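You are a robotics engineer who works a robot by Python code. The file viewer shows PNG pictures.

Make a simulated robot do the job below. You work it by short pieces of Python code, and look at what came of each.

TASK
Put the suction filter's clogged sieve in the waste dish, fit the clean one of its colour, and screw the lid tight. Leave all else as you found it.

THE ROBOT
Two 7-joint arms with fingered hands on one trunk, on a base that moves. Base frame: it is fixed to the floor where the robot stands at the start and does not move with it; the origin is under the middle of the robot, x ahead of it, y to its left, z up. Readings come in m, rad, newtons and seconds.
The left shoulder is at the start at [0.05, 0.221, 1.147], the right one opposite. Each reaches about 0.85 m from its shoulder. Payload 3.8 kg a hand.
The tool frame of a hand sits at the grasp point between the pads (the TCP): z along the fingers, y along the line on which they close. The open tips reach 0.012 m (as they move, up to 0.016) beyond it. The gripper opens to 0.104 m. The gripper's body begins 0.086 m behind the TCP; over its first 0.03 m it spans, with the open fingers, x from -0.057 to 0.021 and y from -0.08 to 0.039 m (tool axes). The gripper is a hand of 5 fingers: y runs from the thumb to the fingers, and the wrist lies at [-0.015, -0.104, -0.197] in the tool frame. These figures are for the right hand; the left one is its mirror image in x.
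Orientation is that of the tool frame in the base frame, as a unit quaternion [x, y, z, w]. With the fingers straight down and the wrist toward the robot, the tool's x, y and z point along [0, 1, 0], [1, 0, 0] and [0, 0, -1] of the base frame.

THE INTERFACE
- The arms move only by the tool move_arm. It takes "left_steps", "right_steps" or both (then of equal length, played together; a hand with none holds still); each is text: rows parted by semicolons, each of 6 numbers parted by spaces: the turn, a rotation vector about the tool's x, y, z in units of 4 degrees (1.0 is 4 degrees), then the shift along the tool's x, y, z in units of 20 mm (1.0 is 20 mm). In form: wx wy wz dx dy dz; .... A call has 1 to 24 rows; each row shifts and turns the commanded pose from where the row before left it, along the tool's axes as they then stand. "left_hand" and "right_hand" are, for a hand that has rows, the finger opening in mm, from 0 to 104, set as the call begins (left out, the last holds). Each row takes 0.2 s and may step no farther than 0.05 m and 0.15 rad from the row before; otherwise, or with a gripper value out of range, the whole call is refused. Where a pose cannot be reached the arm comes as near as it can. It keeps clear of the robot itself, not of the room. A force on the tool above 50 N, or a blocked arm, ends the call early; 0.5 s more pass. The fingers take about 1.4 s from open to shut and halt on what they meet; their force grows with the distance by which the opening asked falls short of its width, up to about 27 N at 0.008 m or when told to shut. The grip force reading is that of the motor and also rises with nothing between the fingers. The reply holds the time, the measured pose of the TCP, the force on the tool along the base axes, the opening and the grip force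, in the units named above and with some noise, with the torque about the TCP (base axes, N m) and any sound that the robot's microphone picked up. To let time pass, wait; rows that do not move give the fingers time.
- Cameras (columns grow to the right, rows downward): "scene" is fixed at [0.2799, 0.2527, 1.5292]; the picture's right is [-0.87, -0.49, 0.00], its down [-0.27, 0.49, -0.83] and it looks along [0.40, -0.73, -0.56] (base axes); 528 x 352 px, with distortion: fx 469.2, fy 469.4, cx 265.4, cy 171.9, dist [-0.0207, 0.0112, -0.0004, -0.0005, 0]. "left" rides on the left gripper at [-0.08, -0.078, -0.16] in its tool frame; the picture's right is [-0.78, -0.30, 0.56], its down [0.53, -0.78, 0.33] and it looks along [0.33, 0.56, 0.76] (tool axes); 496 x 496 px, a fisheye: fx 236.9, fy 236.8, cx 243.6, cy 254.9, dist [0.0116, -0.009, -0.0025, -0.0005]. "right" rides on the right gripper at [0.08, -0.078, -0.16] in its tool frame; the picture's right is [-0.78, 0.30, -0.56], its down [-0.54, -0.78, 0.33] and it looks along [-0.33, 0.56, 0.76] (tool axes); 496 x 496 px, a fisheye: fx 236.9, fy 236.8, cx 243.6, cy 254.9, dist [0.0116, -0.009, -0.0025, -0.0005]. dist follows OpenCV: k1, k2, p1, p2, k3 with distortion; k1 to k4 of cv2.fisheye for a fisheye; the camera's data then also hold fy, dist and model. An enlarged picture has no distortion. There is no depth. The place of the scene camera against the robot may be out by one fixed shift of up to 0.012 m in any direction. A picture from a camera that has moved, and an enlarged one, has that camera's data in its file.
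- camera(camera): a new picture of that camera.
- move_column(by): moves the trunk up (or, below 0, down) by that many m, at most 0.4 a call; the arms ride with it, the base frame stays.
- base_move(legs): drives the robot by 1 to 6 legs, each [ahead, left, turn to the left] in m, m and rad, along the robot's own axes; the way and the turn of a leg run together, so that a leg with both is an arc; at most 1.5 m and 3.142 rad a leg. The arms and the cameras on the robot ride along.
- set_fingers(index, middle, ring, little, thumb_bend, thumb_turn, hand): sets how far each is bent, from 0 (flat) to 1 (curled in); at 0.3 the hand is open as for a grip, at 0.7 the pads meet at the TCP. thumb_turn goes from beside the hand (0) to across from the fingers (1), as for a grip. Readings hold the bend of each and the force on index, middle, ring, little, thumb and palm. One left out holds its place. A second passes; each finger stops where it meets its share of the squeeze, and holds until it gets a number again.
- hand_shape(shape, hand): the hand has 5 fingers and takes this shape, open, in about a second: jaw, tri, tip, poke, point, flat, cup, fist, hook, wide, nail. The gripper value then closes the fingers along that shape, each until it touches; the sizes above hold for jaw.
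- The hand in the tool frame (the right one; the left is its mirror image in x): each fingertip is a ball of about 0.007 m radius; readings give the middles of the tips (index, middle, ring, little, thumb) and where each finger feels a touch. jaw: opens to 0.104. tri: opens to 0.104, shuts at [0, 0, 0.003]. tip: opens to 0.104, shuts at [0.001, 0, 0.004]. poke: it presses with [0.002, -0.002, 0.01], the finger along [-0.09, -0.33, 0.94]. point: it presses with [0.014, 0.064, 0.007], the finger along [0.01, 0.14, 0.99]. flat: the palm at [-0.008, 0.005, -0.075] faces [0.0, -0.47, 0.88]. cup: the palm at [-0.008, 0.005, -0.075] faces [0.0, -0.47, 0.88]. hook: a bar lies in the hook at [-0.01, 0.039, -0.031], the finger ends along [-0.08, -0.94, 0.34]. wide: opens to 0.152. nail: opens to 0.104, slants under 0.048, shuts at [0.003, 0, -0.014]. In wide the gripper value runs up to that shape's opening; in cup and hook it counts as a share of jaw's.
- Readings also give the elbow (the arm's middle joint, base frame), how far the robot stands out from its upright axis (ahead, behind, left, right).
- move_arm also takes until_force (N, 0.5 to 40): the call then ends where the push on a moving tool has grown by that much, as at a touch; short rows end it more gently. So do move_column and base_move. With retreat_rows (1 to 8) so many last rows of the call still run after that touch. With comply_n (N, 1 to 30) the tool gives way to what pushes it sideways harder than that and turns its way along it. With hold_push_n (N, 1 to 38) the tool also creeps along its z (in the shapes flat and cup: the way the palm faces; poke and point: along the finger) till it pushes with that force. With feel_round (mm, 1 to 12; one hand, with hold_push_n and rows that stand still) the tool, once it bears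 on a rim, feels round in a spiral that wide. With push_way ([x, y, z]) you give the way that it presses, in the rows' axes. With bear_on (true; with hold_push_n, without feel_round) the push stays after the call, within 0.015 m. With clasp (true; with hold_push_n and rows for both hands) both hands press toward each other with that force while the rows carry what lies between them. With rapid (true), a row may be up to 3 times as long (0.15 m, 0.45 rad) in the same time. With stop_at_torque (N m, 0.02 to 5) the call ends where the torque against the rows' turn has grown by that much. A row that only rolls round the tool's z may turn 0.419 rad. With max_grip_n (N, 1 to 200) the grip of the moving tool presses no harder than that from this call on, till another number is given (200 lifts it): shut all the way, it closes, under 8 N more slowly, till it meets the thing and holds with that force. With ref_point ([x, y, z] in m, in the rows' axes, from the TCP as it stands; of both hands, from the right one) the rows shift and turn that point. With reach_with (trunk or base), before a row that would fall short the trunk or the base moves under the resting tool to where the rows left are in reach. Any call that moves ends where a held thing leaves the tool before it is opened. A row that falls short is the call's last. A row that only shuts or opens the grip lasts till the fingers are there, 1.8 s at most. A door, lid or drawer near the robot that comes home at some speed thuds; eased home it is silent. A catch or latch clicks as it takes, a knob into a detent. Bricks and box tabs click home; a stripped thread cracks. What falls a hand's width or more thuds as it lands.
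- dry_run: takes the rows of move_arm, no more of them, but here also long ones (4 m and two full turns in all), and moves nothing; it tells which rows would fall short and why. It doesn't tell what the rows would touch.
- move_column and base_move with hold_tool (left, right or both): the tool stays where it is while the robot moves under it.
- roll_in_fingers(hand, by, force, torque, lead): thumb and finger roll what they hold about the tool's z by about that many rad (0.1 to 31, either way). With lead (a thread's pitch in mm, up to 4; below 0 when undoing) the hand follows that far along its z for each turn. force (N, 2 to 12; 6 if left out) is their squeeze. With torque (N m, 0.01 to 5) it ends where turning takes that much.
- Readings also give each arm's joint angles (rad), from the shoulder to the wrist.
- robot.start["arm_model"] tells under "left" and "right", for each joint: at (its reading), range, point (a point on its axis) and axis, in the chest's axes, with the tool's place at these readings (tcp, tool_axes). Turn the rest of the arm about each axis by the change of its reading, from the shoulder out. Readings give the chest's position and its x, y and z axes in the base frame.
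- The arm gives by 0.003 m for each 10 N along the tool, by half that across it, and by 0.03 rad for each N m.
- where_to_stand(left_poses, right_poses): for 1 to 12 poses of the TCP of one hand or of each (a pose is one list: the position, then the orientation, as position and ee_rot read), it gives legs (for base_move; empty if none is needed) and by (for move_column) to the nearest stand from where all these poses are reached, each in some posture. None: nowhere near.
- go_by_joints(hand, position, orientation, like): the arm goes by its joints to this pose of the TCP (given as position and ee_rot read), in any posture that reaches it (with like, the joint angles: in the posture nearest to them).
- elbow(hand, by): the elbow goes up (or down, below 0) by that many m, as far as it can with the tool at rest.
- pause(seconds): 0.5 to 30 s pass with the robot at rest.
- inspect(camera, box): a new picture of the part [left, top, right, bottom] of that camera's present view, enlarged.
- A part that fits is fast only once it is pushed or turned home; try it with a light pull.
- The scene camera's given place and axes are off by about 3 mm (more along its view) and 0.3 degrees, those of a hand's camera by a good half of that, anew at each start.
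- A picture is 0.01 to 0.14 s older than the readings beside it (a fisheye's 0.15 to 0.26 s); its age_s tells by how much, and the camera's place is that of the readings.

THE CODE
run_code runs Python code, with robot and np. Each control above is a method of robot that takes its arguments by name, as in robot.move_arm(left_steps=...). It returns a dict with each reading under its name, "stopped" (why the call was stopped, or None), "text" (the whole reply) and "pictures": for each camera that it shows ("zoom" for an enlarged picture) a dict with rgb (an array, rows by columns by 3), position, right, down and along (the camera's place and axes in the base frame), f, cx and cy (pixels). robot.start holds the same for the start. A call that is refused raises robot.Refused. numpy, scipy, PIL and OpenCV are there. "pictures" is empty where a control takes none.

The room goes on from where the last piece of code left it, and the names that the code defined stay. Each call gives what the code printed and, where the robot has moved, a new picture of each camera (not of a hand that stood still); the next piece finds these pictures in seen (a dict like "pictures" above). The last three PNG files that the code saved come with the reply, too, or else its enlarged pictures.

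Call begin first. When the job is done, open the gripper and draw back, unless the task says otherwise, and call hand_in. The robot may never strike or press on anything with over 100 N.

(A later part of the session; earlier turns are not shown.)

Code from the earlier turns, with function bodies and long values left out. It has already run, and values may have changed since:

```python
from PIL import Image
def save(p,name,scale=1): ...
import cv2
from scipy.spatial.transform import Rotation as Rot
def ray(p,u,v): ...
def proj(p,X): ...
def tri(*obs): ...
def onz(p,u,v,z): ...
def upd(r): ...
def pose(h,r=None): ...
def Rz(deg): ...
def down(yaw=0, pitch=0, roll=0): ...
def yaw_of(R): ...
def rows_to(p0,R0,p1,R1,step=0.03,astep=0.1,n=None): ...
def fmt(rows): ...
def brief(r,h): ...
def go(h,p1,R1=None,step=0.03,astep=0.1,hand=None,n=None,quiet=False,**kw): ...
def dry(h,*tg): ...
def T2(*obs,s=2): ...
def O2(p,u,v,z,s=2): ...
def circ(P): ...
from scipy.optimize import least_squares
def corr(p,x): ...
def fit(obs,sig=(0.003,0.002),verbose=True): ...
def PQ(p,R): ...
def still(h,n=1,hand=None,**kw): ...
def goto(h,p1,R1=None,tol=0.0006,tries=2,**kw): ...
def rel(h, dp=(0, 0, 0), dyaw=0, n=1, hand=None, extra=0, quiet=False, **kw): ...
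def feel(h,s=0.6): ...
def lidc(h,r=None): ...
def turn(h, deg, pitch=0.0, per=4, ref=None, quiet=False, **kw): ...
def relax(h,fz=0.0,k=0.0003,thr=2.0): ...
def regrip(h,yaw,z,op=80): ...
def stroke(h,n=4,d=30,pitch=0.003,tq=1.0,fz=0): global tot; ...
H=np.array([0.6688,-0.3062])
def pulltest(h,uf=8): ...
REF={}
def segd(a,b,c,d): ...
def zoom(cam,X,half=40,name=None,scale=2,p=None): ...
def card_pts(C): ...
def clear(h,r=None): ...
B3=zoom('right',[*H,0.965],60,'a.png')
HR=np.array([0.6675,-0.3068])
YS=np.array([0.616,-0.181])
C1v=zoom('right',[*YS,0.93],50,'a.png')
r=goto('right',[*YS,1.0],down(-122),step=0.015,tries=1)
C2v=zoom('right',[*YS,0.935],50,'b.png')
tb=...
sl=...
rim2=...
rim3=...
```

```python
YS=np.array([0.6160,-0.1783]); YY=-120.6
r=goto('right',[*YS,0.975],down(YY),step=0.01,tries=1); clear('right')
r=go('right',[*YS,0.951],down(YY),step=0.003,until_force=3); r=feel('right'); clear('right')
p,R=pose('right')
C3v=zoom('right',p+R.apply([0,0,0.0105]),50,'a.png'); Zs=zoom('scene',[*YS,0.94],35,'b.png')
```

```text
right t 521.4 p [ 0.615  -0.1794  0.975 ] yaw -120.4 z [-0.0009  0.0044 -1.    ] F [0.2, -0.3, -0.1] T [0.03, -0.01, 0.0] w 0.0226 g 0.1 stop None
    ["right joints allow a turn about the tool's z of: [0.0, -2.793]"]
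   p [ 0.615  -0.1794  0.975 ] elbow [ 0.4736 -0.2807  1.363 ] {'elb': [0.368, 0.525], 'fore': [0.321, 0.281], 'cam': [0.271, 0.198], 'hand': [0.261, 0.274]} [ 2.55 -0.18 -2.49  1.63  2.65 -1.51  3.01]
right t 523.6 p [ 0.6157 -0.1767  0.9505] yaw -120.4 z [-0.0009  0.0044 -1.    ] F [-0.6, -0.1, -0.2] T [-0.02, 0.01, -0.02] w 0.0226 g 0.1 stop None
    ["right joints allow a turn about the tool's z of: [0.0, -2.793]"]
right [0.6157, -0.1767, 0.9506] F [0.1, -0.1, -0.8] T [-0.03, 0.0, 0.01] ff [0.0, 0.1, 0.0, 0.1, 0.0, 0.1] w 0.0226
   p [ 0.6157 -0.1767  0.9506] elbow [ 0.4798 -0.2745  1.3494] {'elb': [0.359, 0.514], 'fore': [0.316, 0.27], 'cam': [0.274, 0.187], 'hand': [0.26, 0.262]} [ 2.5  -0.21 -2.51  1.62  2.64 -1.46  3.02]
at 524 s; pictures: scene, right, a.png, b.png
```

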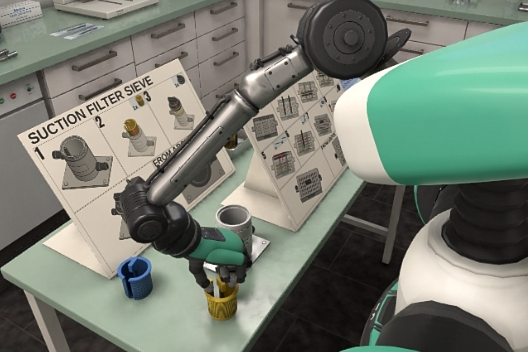

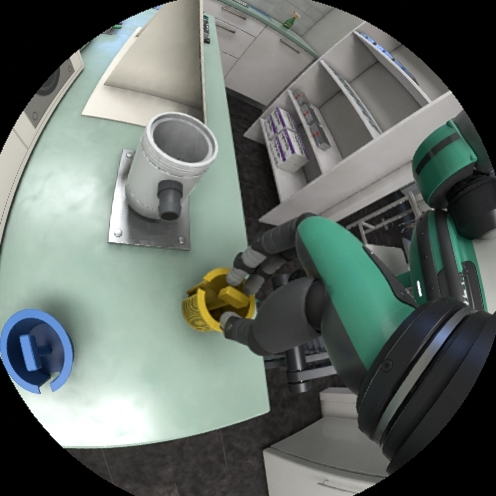

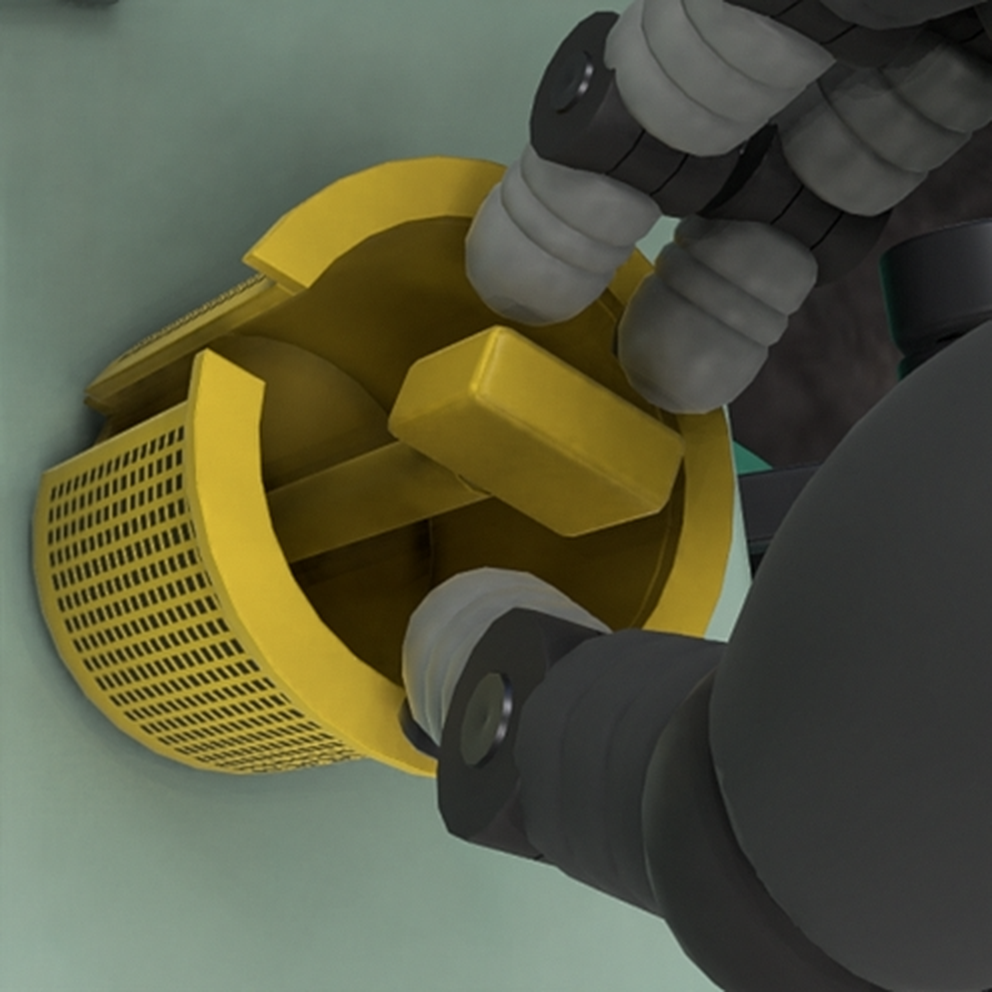

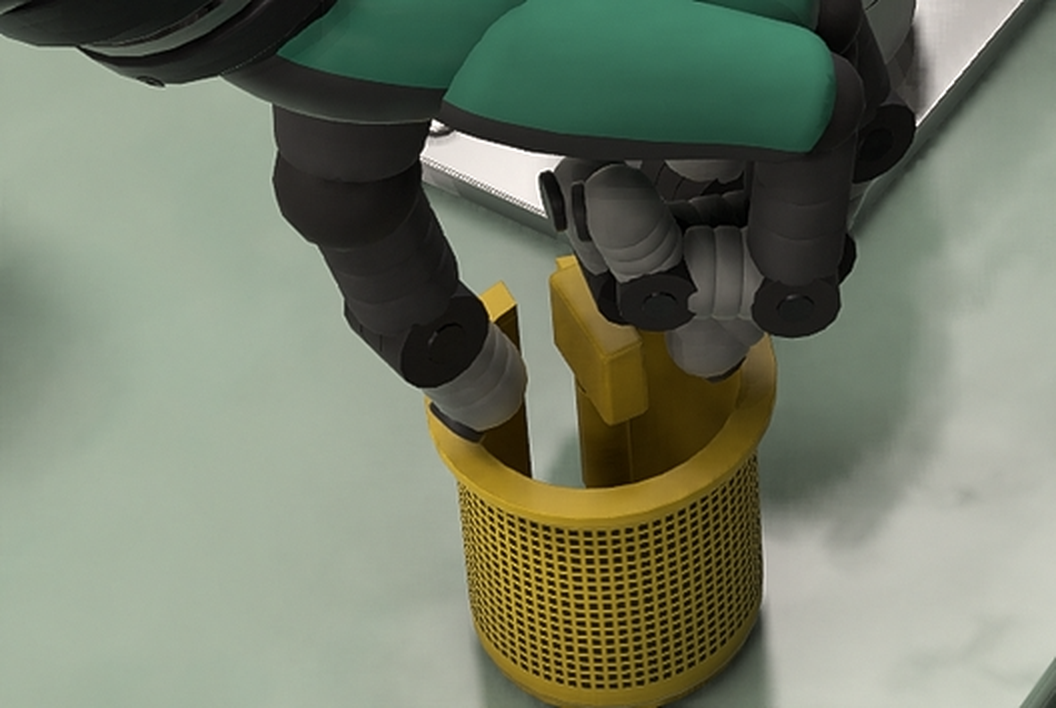

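```python
def sieve_fit(Z,pts,rim_o=(),rim_i=(),P=None,free=(0,1,2,3,4,5),verbose=True):
    # sieve frame: origin rim-top centre, x toward the slot, z up
    M={'so1':[0.0289,-0.0053,0],'so2':[0.0289,0.0053,0],'si1':[0.0227,-0.0053,0],'si2':[0.0227,0.0053,0],
       't1':[0.0108,-0.0033,0.0172],'t2':[0.0108,0.0033,0.0172],'t3':[-0.0108,-0.0033,0.0172],'t4':[-0.0108,0.0033,0.0172],
       'b1':[0.0247,-0.0053,-0.048],'b2':[0.0247,0.0053,-0.048]}
    p,R=P; R0=R*Rot.from_euler('x',180,degrees=True); o0=p+R.apply([0,0,0.0154])
    def unp(y):
        x=np.zeros(6); x[list(free)]=y; return o0+R.apply(x[:3]),R0*Rot.from_rotvec(x[3:]),x
    def res(y):
        o,Q,x=unp(y); out=[]
        for k,uv in pts.items(): out+=list(proj(Z,o+Q.apply(M[k]))*2+.5-uv)
        n=Q.apply([0,0,1])
        for rr,L in ((0.0294,rim_o),(0.0233,rim_i)):
            for u,v in L:
                c,d=ray(Z,(u+.5)/2-.5,(v+.5)/2-.5); X=c+d*((o-c)@n)/(d@n); out.append((np.linalg.norm(X-o)-rr)*9000)
        return np.array(out)
    s=least_squares(res,np.zeros(len(free)),x_scale=0.001); o,Q,x=unp(s.x)
    if verbose: print('tool offs mm',(x[:3]*1000).round(1),'rot deg',np.degrees(x[3:]).round(1),'world',o,'up',Q.apply([0,0,1]),'slot %.1f'%np.degrees(np.arctan2(*Q.apply([1,0,0])[[1,0]])),'rms',np.sqrt(np.mean(s.fun**2)).round(1))
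    return o,Q
for fr in ((0,1,2,3,4,5),(0,1,2,5)):
    sieve_fit(REF['oldR0'],{'si1':(311,321),'si2':(265,417),'t1':(506,370),'t2':(484,434),'t3':(692,486)},rim_i=[(420,256),(350,283),(259,500),(283,605),(360,708),(480,757)],P=REF['old0'],free=fr)
    sieve_fit(C3v,{'so1':(245,259),'so2':(206,349),'si1':(306,288),'si2':(265,383),'t1':(497,329),'t2':(474,393),'t3':(682,442),'t4':(664,507)},rim_o=[(330,182),(440,156),(194,460),(230,600),(320,715),(420,772),(732,480),(720,590)],rim_i=[(420,219),(350,246),(261,470),(290,568),(360,660),(684,500),(660,598)],P=pose('right'),free=fr)
    o4=REF['old4']
    sieve_fit(o4[2],{'so1':(522,196),'so2':(483,286),'si1':(581,229),'si2':(538,322),'t1':(772,272),'t2':(747,333),'t3':(947,390)},rim_o=[(600,133),(700,106),(467,400),(500,550),(600,672),(740,719),(860,695)],rim_i=[(700,165),(620,192),(535,420),(560,510),(640,610),(760,645)],P=o4[0],free=fr)
```

```text
tool offs mm [ 1.  -1.1 -0.8] rot deg [ 0.1 -2.3 -1. ] world [ 0.6664 -0.307   0.9755] up [-0.001  -0.0443  0.999 ] slot 88.6 rms 1.8
tool offs mm [0.3 3.4 2.2] rot deg [-0.1 -0.2  0.1] world [ 0.6142 -0.1797  0.933 ] up [-0.0015 -0.0011  1.    ] slot -30.2 rms 2.1
tool offs mm [ 0.7 -1.9 -1. ] rot deg [ 1.4 -1.7 -1.8] world [ 0.6663 -0.3084  1.0244] up [ 0.0224 -0.0348  0.9991] slot 87.8 rms 2.5
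tool offs mm [ 0.8 -1.4 -1.7] rot deg [ 0.   0.  -1.6] world [ 0.6661 -0.3071  0.9764] up [-0.0014 -0.0042  1.    ] slot 88.0 rms 2.7
tool offs mm [0.2 3.5 2.3] rot deg [0. 0. 0.] world [ 0.6141 -0.1797  0.9329] up [ 0.0009 -0.0044  1.    ] slot -30.4 rms 2.2
tool offs mm [ 0.5 -1.8 -1.4] rot deg [ 0.   0.  -1.9] world [ 0.6665 -0.3086  1.0248] up [-0.0014 -0.0042  1.    ] slot 87.7 rms 2.8
at 524 s; pictures: none, as the robot has not moved
```

```python
p,R=pose('right'); tgt=p+R.apply([0,0.0038,0.0025])
r=goto('right',tgt,down(-120.4),tol=0.001,tries=2)
p,R=pose('right'); print('err tool',R.inv().apply(tgt-p))
C4v=zoom('right',p+R.apply([0,0,0.0105]),50,'a.png')
r=still('right',6,hand=0,max_grip_n=16); r=feel('right'); print(r['right_fingertips'],r.get('right_touch'),r['right_grip_force'])
C5v=zoom('right',p+R.apply([0,0,0.0105]),50,'b.png')
```

```text
right t 526.8 p [ 0.613  -0.1804  0.9482] yaw -120.3 z [-0.0019  0.0005 -1.    ] F [0.8, -0.2, -0.3] T [0.01, -0.01, -0.01] w 0.0226 g 0.0 stop None
    ["right joints allow a turn about the tool's z of: [0.0, -2.793]"]
err tool [ 0.0005 -0.0008  0.0001]
right [0.613, -0.1806, 0.9482] F [0.1, 0.3, 1.1] T [-0.03, 0.02, -0.02] ff [7.5, 7.2, 0.0, 0.0, 14.7, 0.0] w 0.003
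[[0.0085, 0.0077, 0.0044], [-0.0094, 0.008, 0.0038], [-0.0248, -0.0047, -0.0651], [-0.037, -0.006, -0.0707], [-0.0001, -0.0097, 0.0029]] [[0.0093, 0.0031, 0.0035], [-0.0096, 0.0029, 0.0034], None, None, [0.0001, -0.0047, 0.0031]] 15.9
at 530 s; pictures: scene, right, a.png, b.png
```

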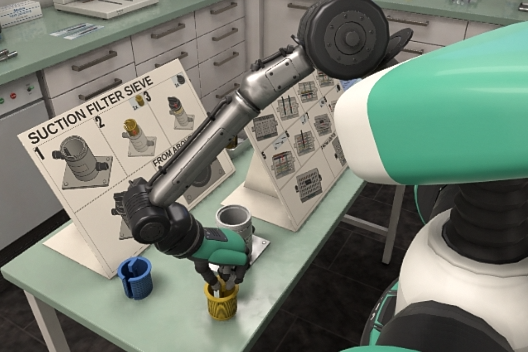

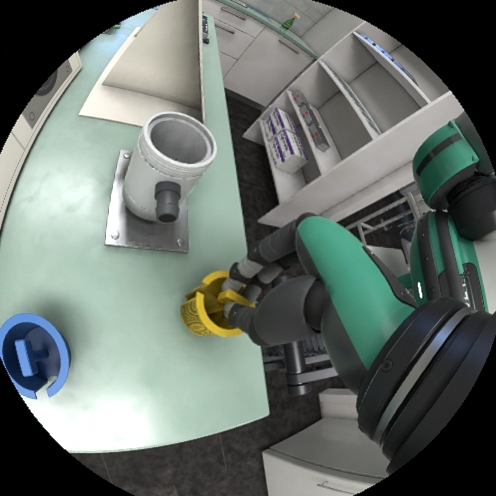

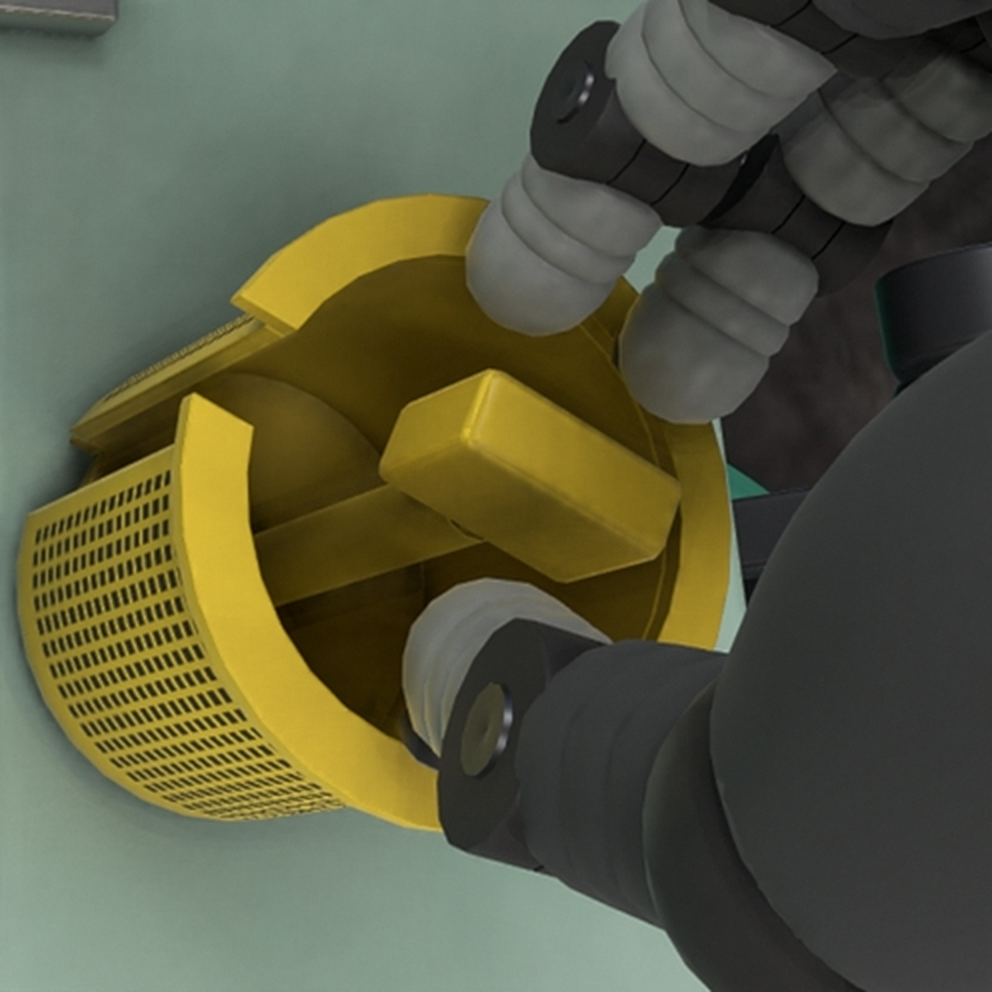

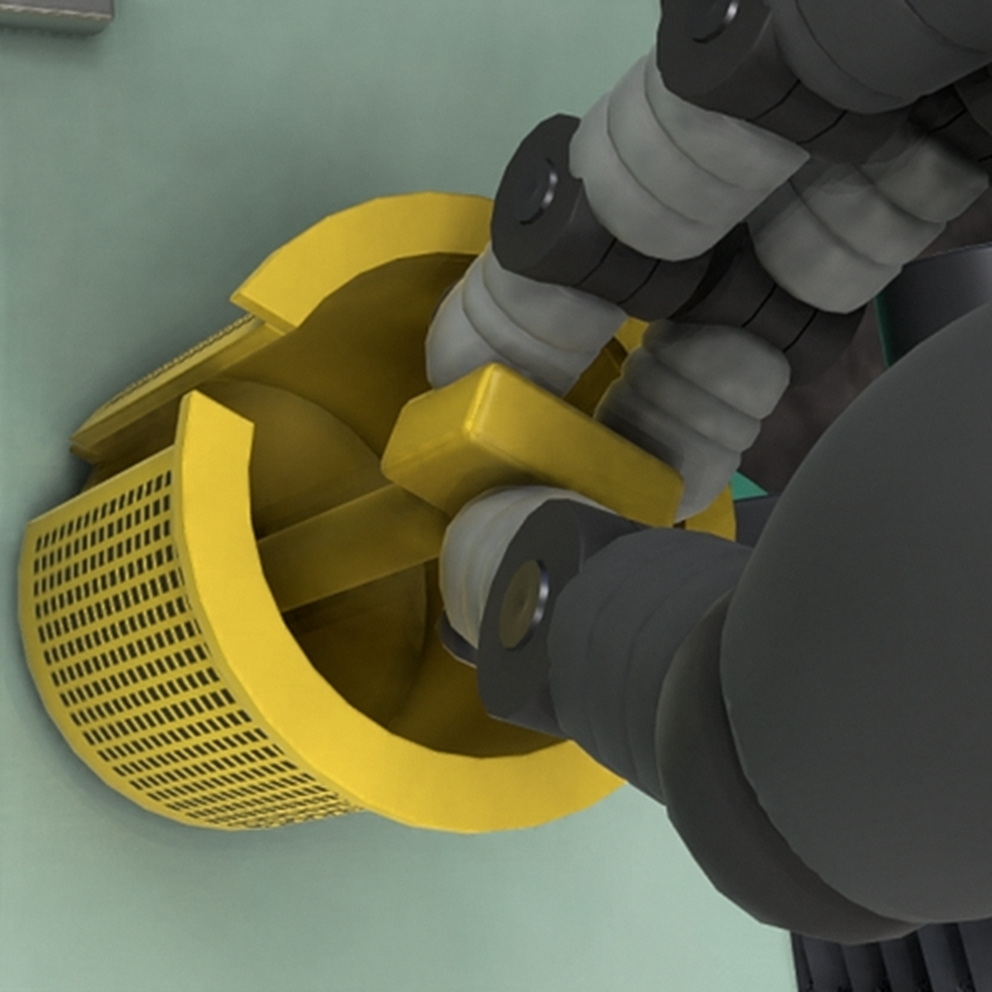

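```python
r=rel('right',(0,0,0.03),n=6,until_force=6)
r=go('right',[0.615,-0.185,1.08],down(-120),step=0.015); clear('right')
r=go('right',[0.63,-0.23,1.09],down(-60),step=0.015,astep=0.07); clear('right')
r=go('right',[*HR,1.09],down(0),step=0.015,astep=0.07); clear('right')
r=goto('right',[*HR,1.06],down(0),step=0.01,tries=1); clear('right'); print(r['right_fingertips'])
upd(robot.pause(seconds=0.7))
N1=zoom('right',[*HR,1.0],60,'a.png'); NP1=pose('right'); NS1=zoom('scene',[*H,1.0],35,'b.png')
```

```text
right t 531.3 p [ 0.6133 -0.1786  0.9799] yaw -120.3 z [-0.0014  0.0025 -1.    ] F [0.0, 0.8, -1.2] T [0.02, -0.01, -0.02] w 0.003 g 16.2 stop None
    ["right joints allow a turn about the tool's z of: [0.0, -2.793]"]
right t 533.2 p [ 0.6137 -0.1886  1.0777] yaw -120.3 z [-0.0014  0.0025 -1.    ] F [0.0, 0.4, -0.2] T [-0.01, -0.02, -0.02] w 0.003 g 15.9 stop None
    ["right joints allow a turn about the tool's z of: [0.175, -6.283]"]
   p [ 0.6137 -0.1886  1.0777] elbow [ 0.4481 -0.3202  1.3933] {'elb': [0.392, 0.562], 'fore': [0.34, 0.325], 'cam': [0.277, 0.245], 'hand': [0.274, 0.321]} [ 2.66 -0.03 -2.37  1.58  2.62 -1.77  3.  ]
right t 536.9 p [ 0.6322 -0.2272  1.0922] yaw -60.2 z [ 0.0049 -0.0028 -1.    ] F [-0.2, 1.1, -0.4] T [-0.01, 0.01, 0.01] w 0.0026 g 15.9 stop None
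    ["right joints allow a turn about the tool's z of: [1.222, -5.061]"]
   p [ 0.6322 -0.2272  1.0922] elbow [ 0.4414 -0.4333  1.3842] {'elb': [0.377, 0.566], 'fore': [0.328, 0.407], 'cam': [0.331, 0.305], 'hand': [0.221, 0.312]} [ 2.65  0.38 -2.09  2.01  1.89 -1.66  2.35]
right t 540.5 p [ 0.6663 -0.3057  1.0887] yaw 0.1 z [-0.0028 -0.     -1.    ] F [0.4, 0.2, -0.2] T [0.01, 0.01, 0.02] w 0.0026 g 16.1 stop None
    ["right joints allow a turn about the tool's z of: [2.269, -3.665]"]
   p [ 0.6663 -0.3057  1.0887] elbow [ 0.3811 -0.5962  1.27  ] {'elb': [0.367, 0.572], 'fore': [0.245, 0.412], 'cam': [0.245, 0.371], 'hand': [0.123, 0.267]} [ 2.53  1.1  -2.04  2.25  1.46 -1.28  1.15]
right t 542.7 p [ 0.668  -0.308   1.0604] yaw -0.1 z [ 0.0014 -0.0014 -1.    ] F [-0.2, 0.4, -0.8] T [0.02, -0.03, 0.0] w 0.0026 g 16.0 stop None
    ["right joints allow a turn about the tool's z of: [2.269, -3.84]"]
   p [ 0.668  -0.308   1.0604] elbow [ 0.3842 -0.5972  1.2656] {'elb': [0.362, 0.567], 'fore': [0.229, 0.398], 'cam': [0.229, 0.357], 'hand': [0.113, 0.253]} [ 2.51  1.1  -2.1   2.3   1.36 -1.24  1.2 ]
[[0.0085, 0.0077, 0.0044], [-0.0094, 0.008, 0.0038], [-0.0256, -0.0042, -0.065], [-0.037, -0.006, -0.0707], [0.0002, -0.01, 0.0027]]
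at 543 s; pictures: scene, right, a.png, b.png
```

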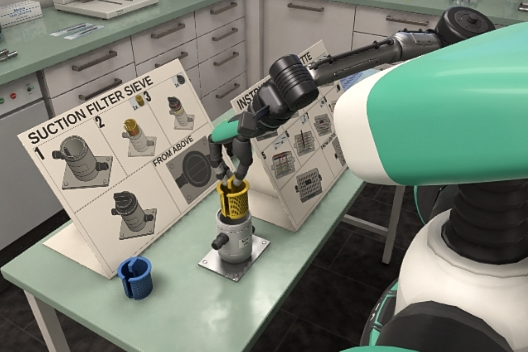

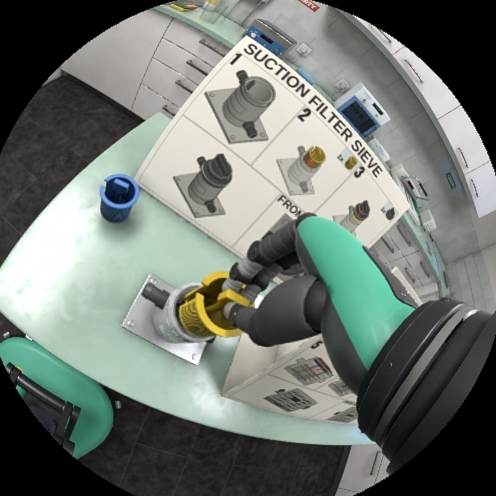

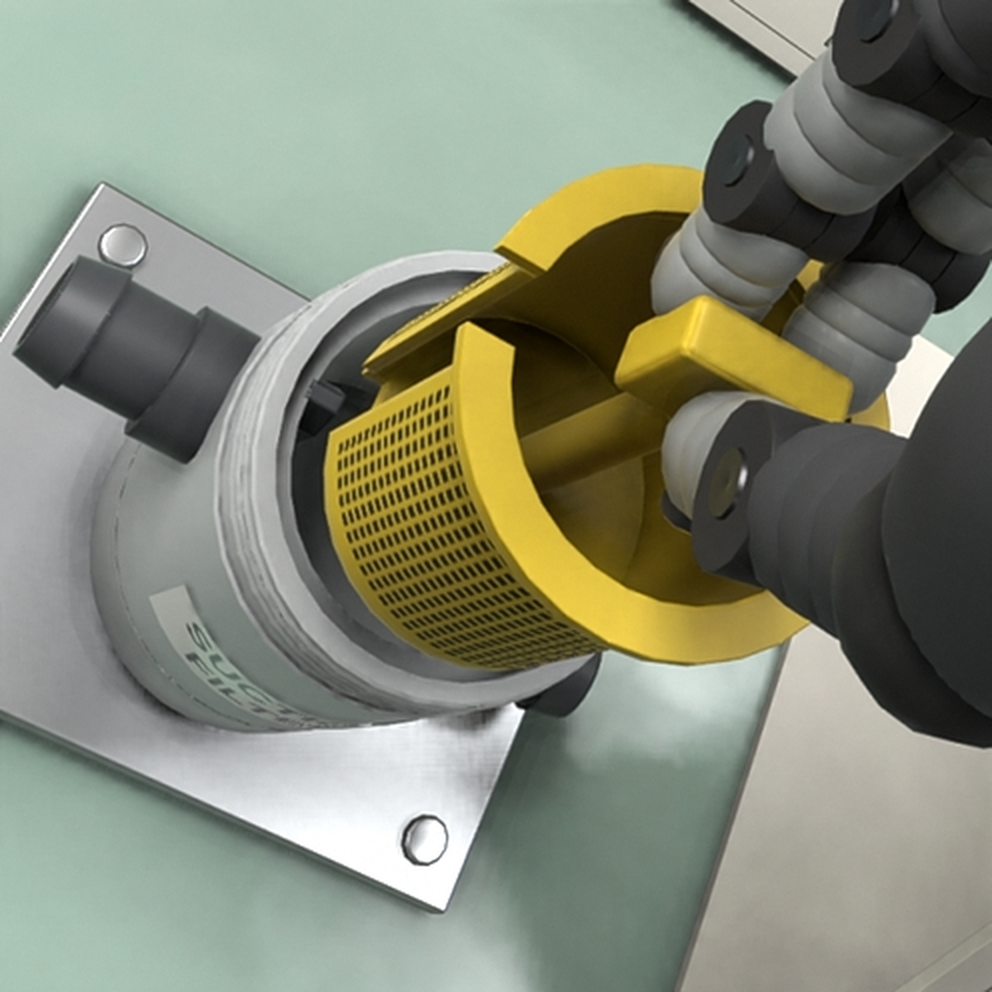

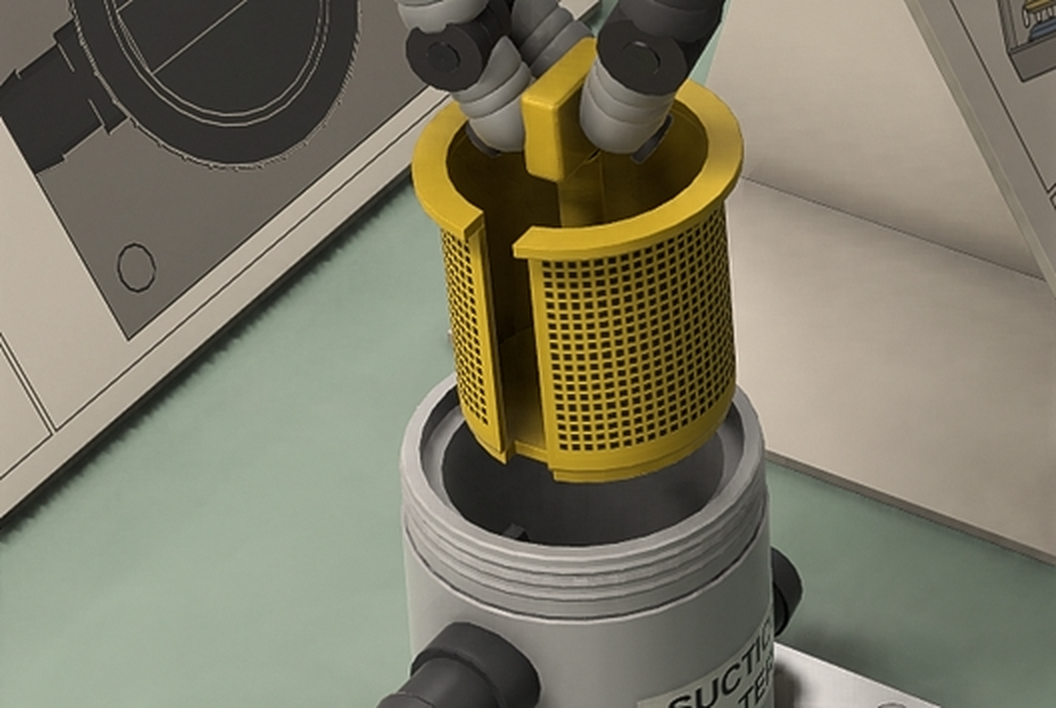

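```python
o,Q=sieve_fit(N1,{'so1':(496,248),'so2':(469,321),'si1':(547,270),'si2':(515,347),'t1':(703,297),'t2':(684,350),'t3':(851,384)},rim_o=[(560,190),(650,164),(455,400),(475,500),(540,600),(620,655),(700,665),(790,635),(888,420)],rim_i=[(650,213),(590,230),(514,420),(540,500),(600,572),(690,603)],P=NP1)
for nm,Z,uv in [('B3',B3,[(234,217),(526,798),(214,157),(544,864)]),('old4',REF['old4'][2],[(63,180),(461,948),(36,100)]),('N1',N1,[(122,244),(425,840),(103,183),(445,906)])]:
    print(nm,[O2(Z,u,v,0.8833).round(4)[:2] for u,v in uv])
# neck outer rim
for nm,Z,uv in [('B3',B3,[(560,229),(660,252),(740,330),(762,420),(620,668),(540,675),(450,625),(385,540),(362,440),(400,330),(470,255)]),('N1',N1,[(450,251),(380,273),(310,335),(272,420),(280,520),(330,610),(400,675),(480,704),(560,690)])]:
    print(nm,circ([O2(Z,u,v,0.979) for u,v in uv]))
# side edges of the sieve in the scene picture
for z in (0.995,1.04): print(z,proj(NS1,[*H,z])*2)
```

```text
tool offs mm [ 3.1 -3.5 -0.7] rot deg [ 2.  -0.2  0.5] world [ 0.6645 -0.3051  1.0458] up [ 0.0335 -0.0015  0.9994] slot 90.5 rms 2.7
B3 [array([ 0.7031, -0.2541]), array([ 0.6303, -0.3586]), array([ 0.7118, -0.2447]), array([ 0.6211, -0.3673])]
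old4 [array([ 0.7042, -0.2555]), array([ 0.6313, -0.3602]), array([ 0.713 , -0.2461])]
N1 [array([ 0.7041, -0.2541]), array([ 0.631 , -0.3589]), array([ 0.7128, -0.2451]), array([ 0.6222, -0.3677])]
B3 (array([ 0.6665, -0.3066]), np.float64(0.033078622134826194), np.float64(0.0010400929401424563))
N1 (array([ 0.6694, -0.3091]), np.float64(0.0335097432599055), np.float64(0.0012333667777736368))
0.995 [533.8863 375.886 ]
1.04 [522.7171 174.4596]
at 543 s; pictures: none, as the robot has not moved
```

```python
def rewarp(Z,T,s=2):
    k=T['f']/Z['f']; h,w=T['rgb'].shape[:2]
    A=np.array([[k,0,T['cx']-k*Z['cx']],[0,k,T['cy']-k*Z['cy']]])*s; A[:,2]+=(s-1)/2
    return cv2.warpAffine(Z['rgb'],A,(w*s,h*s),flags=cv2.INTER_CUBIC)
def overlay(Za,Zb,T,name):
    a=rewarp(Za,T); b=rewarp(Zb,T)
    def ed(x):
        g=cv2.GaussianBlur(x,(0,0),1.5); return cv2.Canny(g,25,60)>0
    out=(b*0.8).astype(np.uint8); out[ed(a)]=[255,0,255]
    Image.fromarray(out).save(name)
overlay(C5v,N1,C5v,'a.png'); overlay(REF['old5'][2],N1,C5v,'b.png')
print(REF['old5'][0][0],NP1[0])
```

```text
[ 0.6676 -0.3072  1.0489] [ 0.668  -0.3082  1.0605]
at 543 s; pictures: a.png, b.png
```

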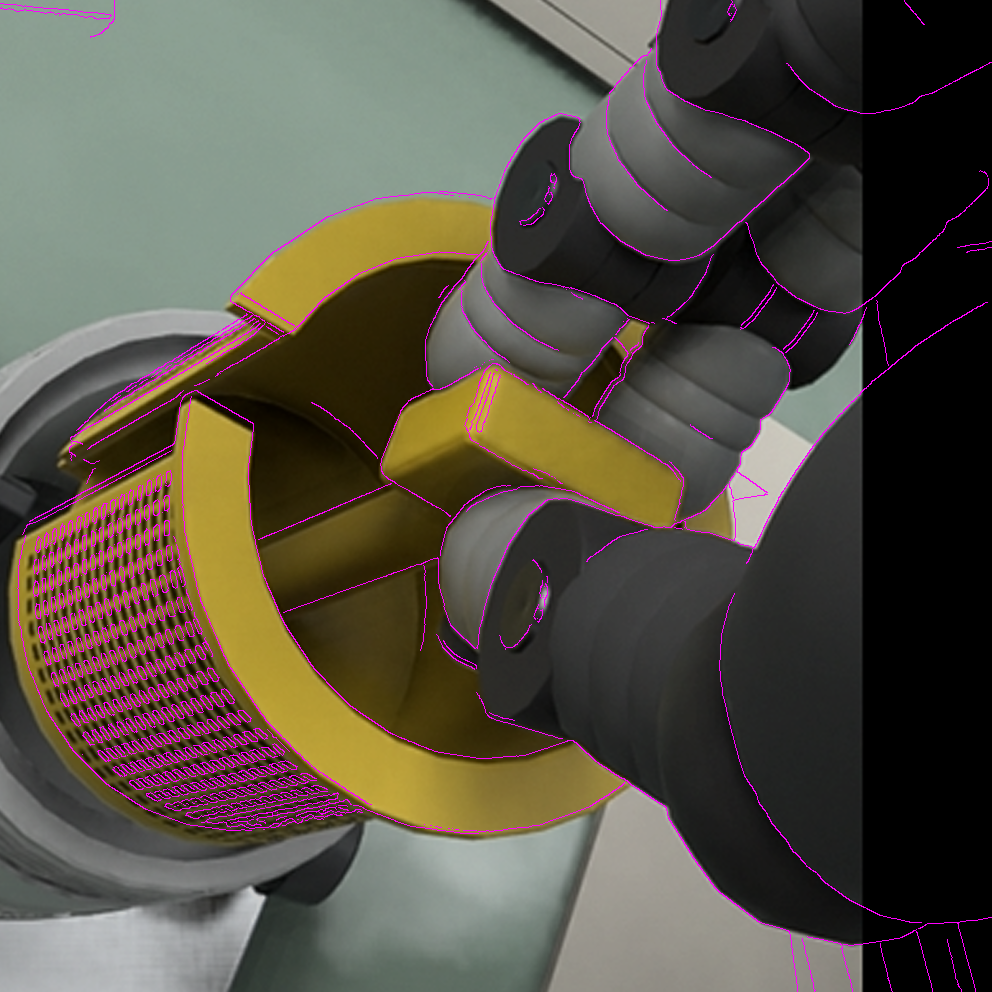

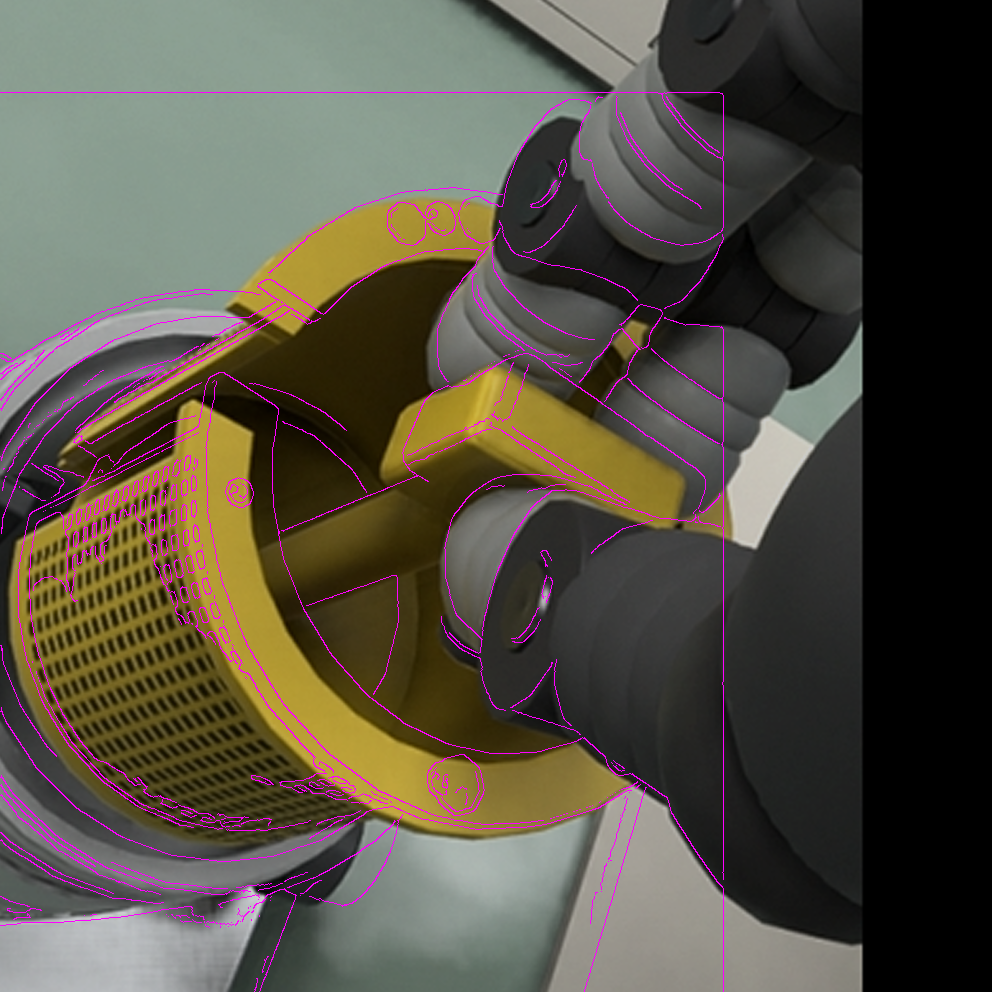

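```python
Rins=Rot.from_euler('y',-1.9,degrees=True)*down(-0.8)
print(Rins.apply(down(0).inv().apply([0.0335,0,0.9994])))
r=goto('right',[0.6685,-0.3080,1.047],Rins,step=0.004,tries=1,until_force=3); feel('right')
upd(robot.pause(seconds=0.5))
N2=zoom('right',[*HR,0.99],55); NP2=pose('right'); NS2=zoom('scene',[*H,0.985],30)
overlay(REF['old5'][1],NS2,NS2,'a.png'); save(NS2,'b.png',2); save(N2,'c.png',2)
```

```text
[ 0.0003 -0.0005  1.    ]
right t 545.5 p [ 0.6676 -0.3065  1.0474] yaw -1.0 z [ 0.0311  0.0026 -0.9995] F [-0.5, 0.5, -0.8] T [0.05, 0.0, -0.02] w 0.0026 g 16.0 stop None
    ["right joints allow a turn about the tool's z of: [2.269, -3.84]"]
right [0.6677, -0.3064, 1.0475] F [-0.4, -1.0, -1.1] T [0.0, 0.03, 0.02] ff [7.5, 7.0, 0.0, 0.0, 14.4, 0.0] w 0.0026
at 547 s; pictures: scene, right, a.png, b.png, c.png
```

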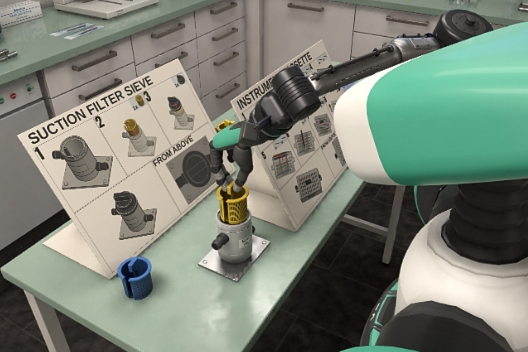

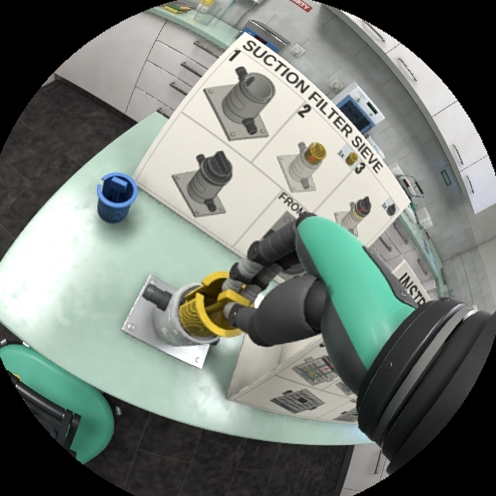

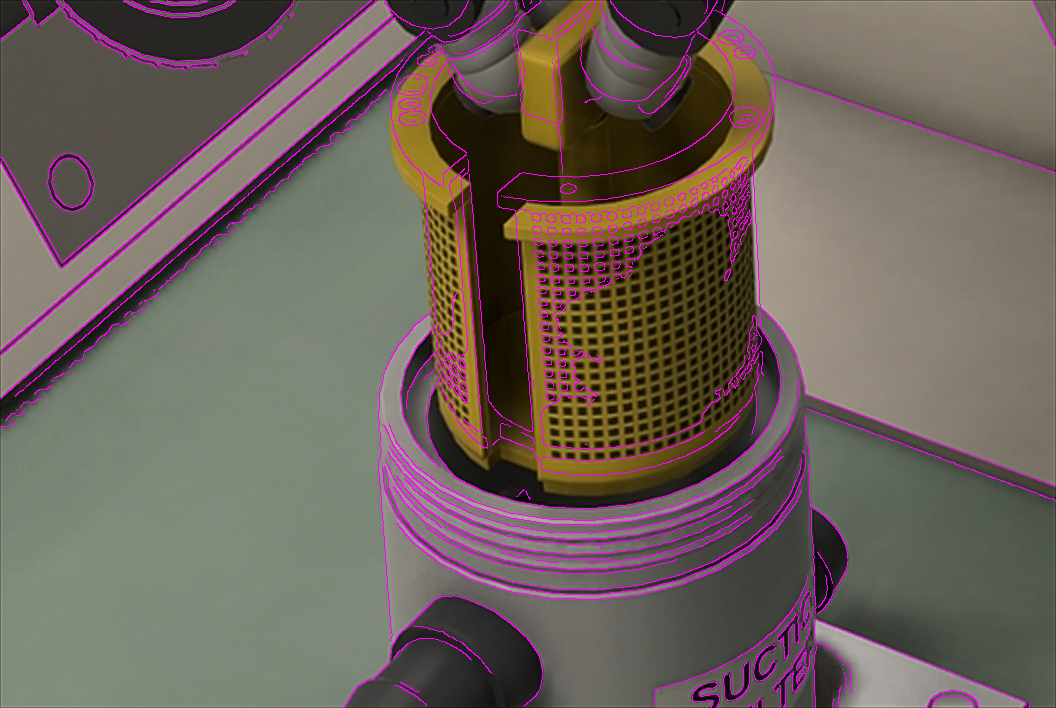

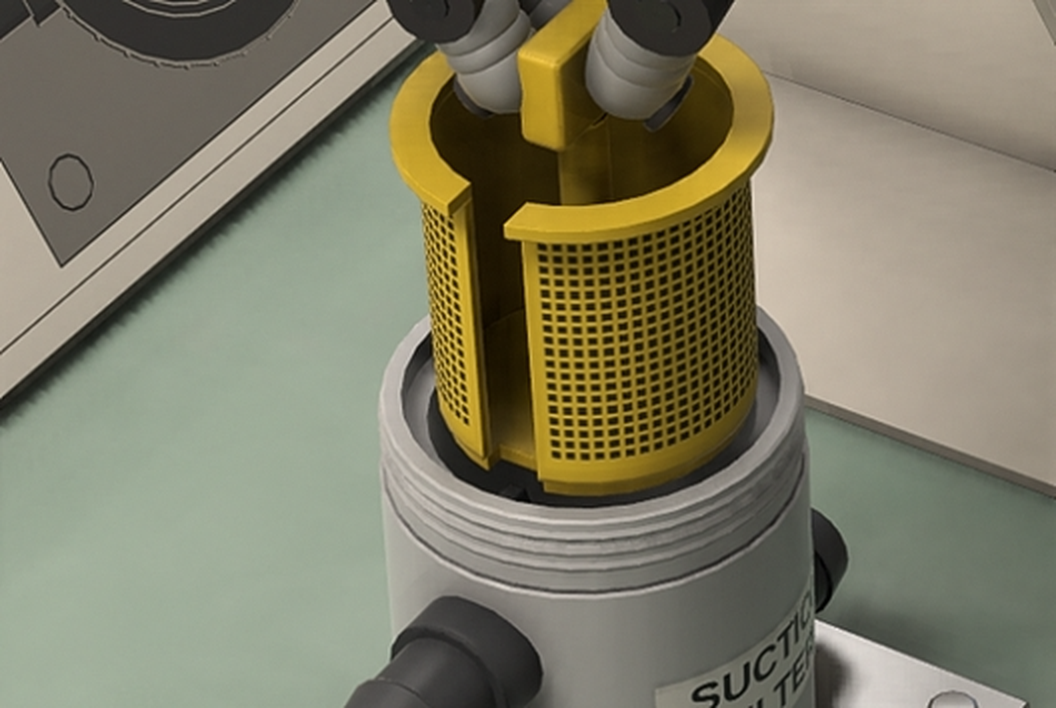

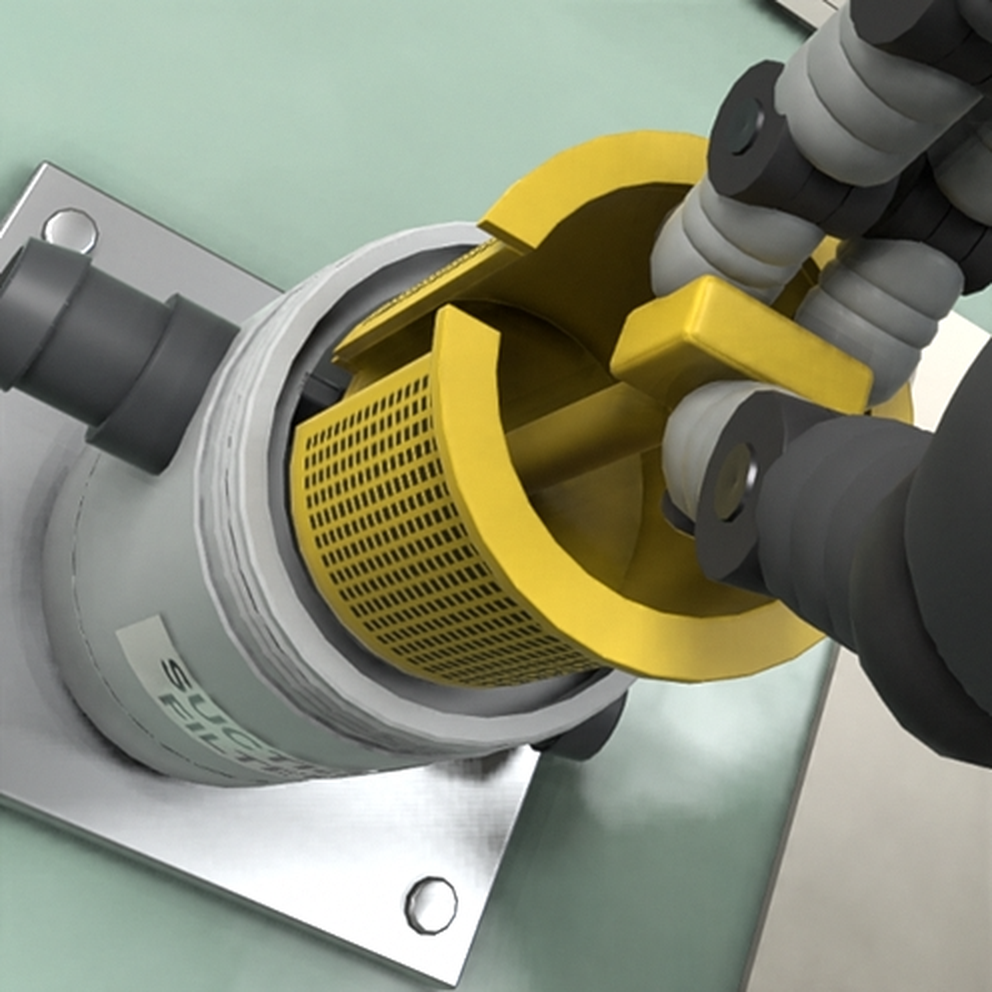

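```python
r=rel('right',(0.0003,-0.0008,-0.002),n=1,quiet=True)
r=rel('right',(0,0,-0.016),n=10,until_force=2.5); r=feel('right'); print(r['right_fingertips'])
N3=zoom('right',[*HR,0.99],55,'b.png'); NS3=zoom('scene',[*H,0.985],30,'a.png')
```

```text
right t 549.4 p [ 0.6681 -0.309   1.0299] yaw -1.0 z [ 0.0297  0.0012 -0.9996] F [0.0, -0.3, 0.7] T [0.02, -0.05, -0.03] w 0.0026 g 16.7 stop None
    ["right joints allow a turn about the tool's z of: [2.269, -3.84]"]
right [0.6681, -0.3091, 1.03] F [-0.3, 0.6, 0.2] T [0.03, -0.03, -0.02] ff [7.4, 6.9, 0.0, 0.1, 14.3, 0.1] w 0.0026
[[0.0085, 0.0077, 0.0044], [-0.0094, 0.008, 0.0038], [-0.0256, -0.0042, -0.065], [-0.037, -0.006, -0.0707], [0.0002, -0.01, 0.0027]]
at 550 s; pictures: scene, right, b.png, a.png
```

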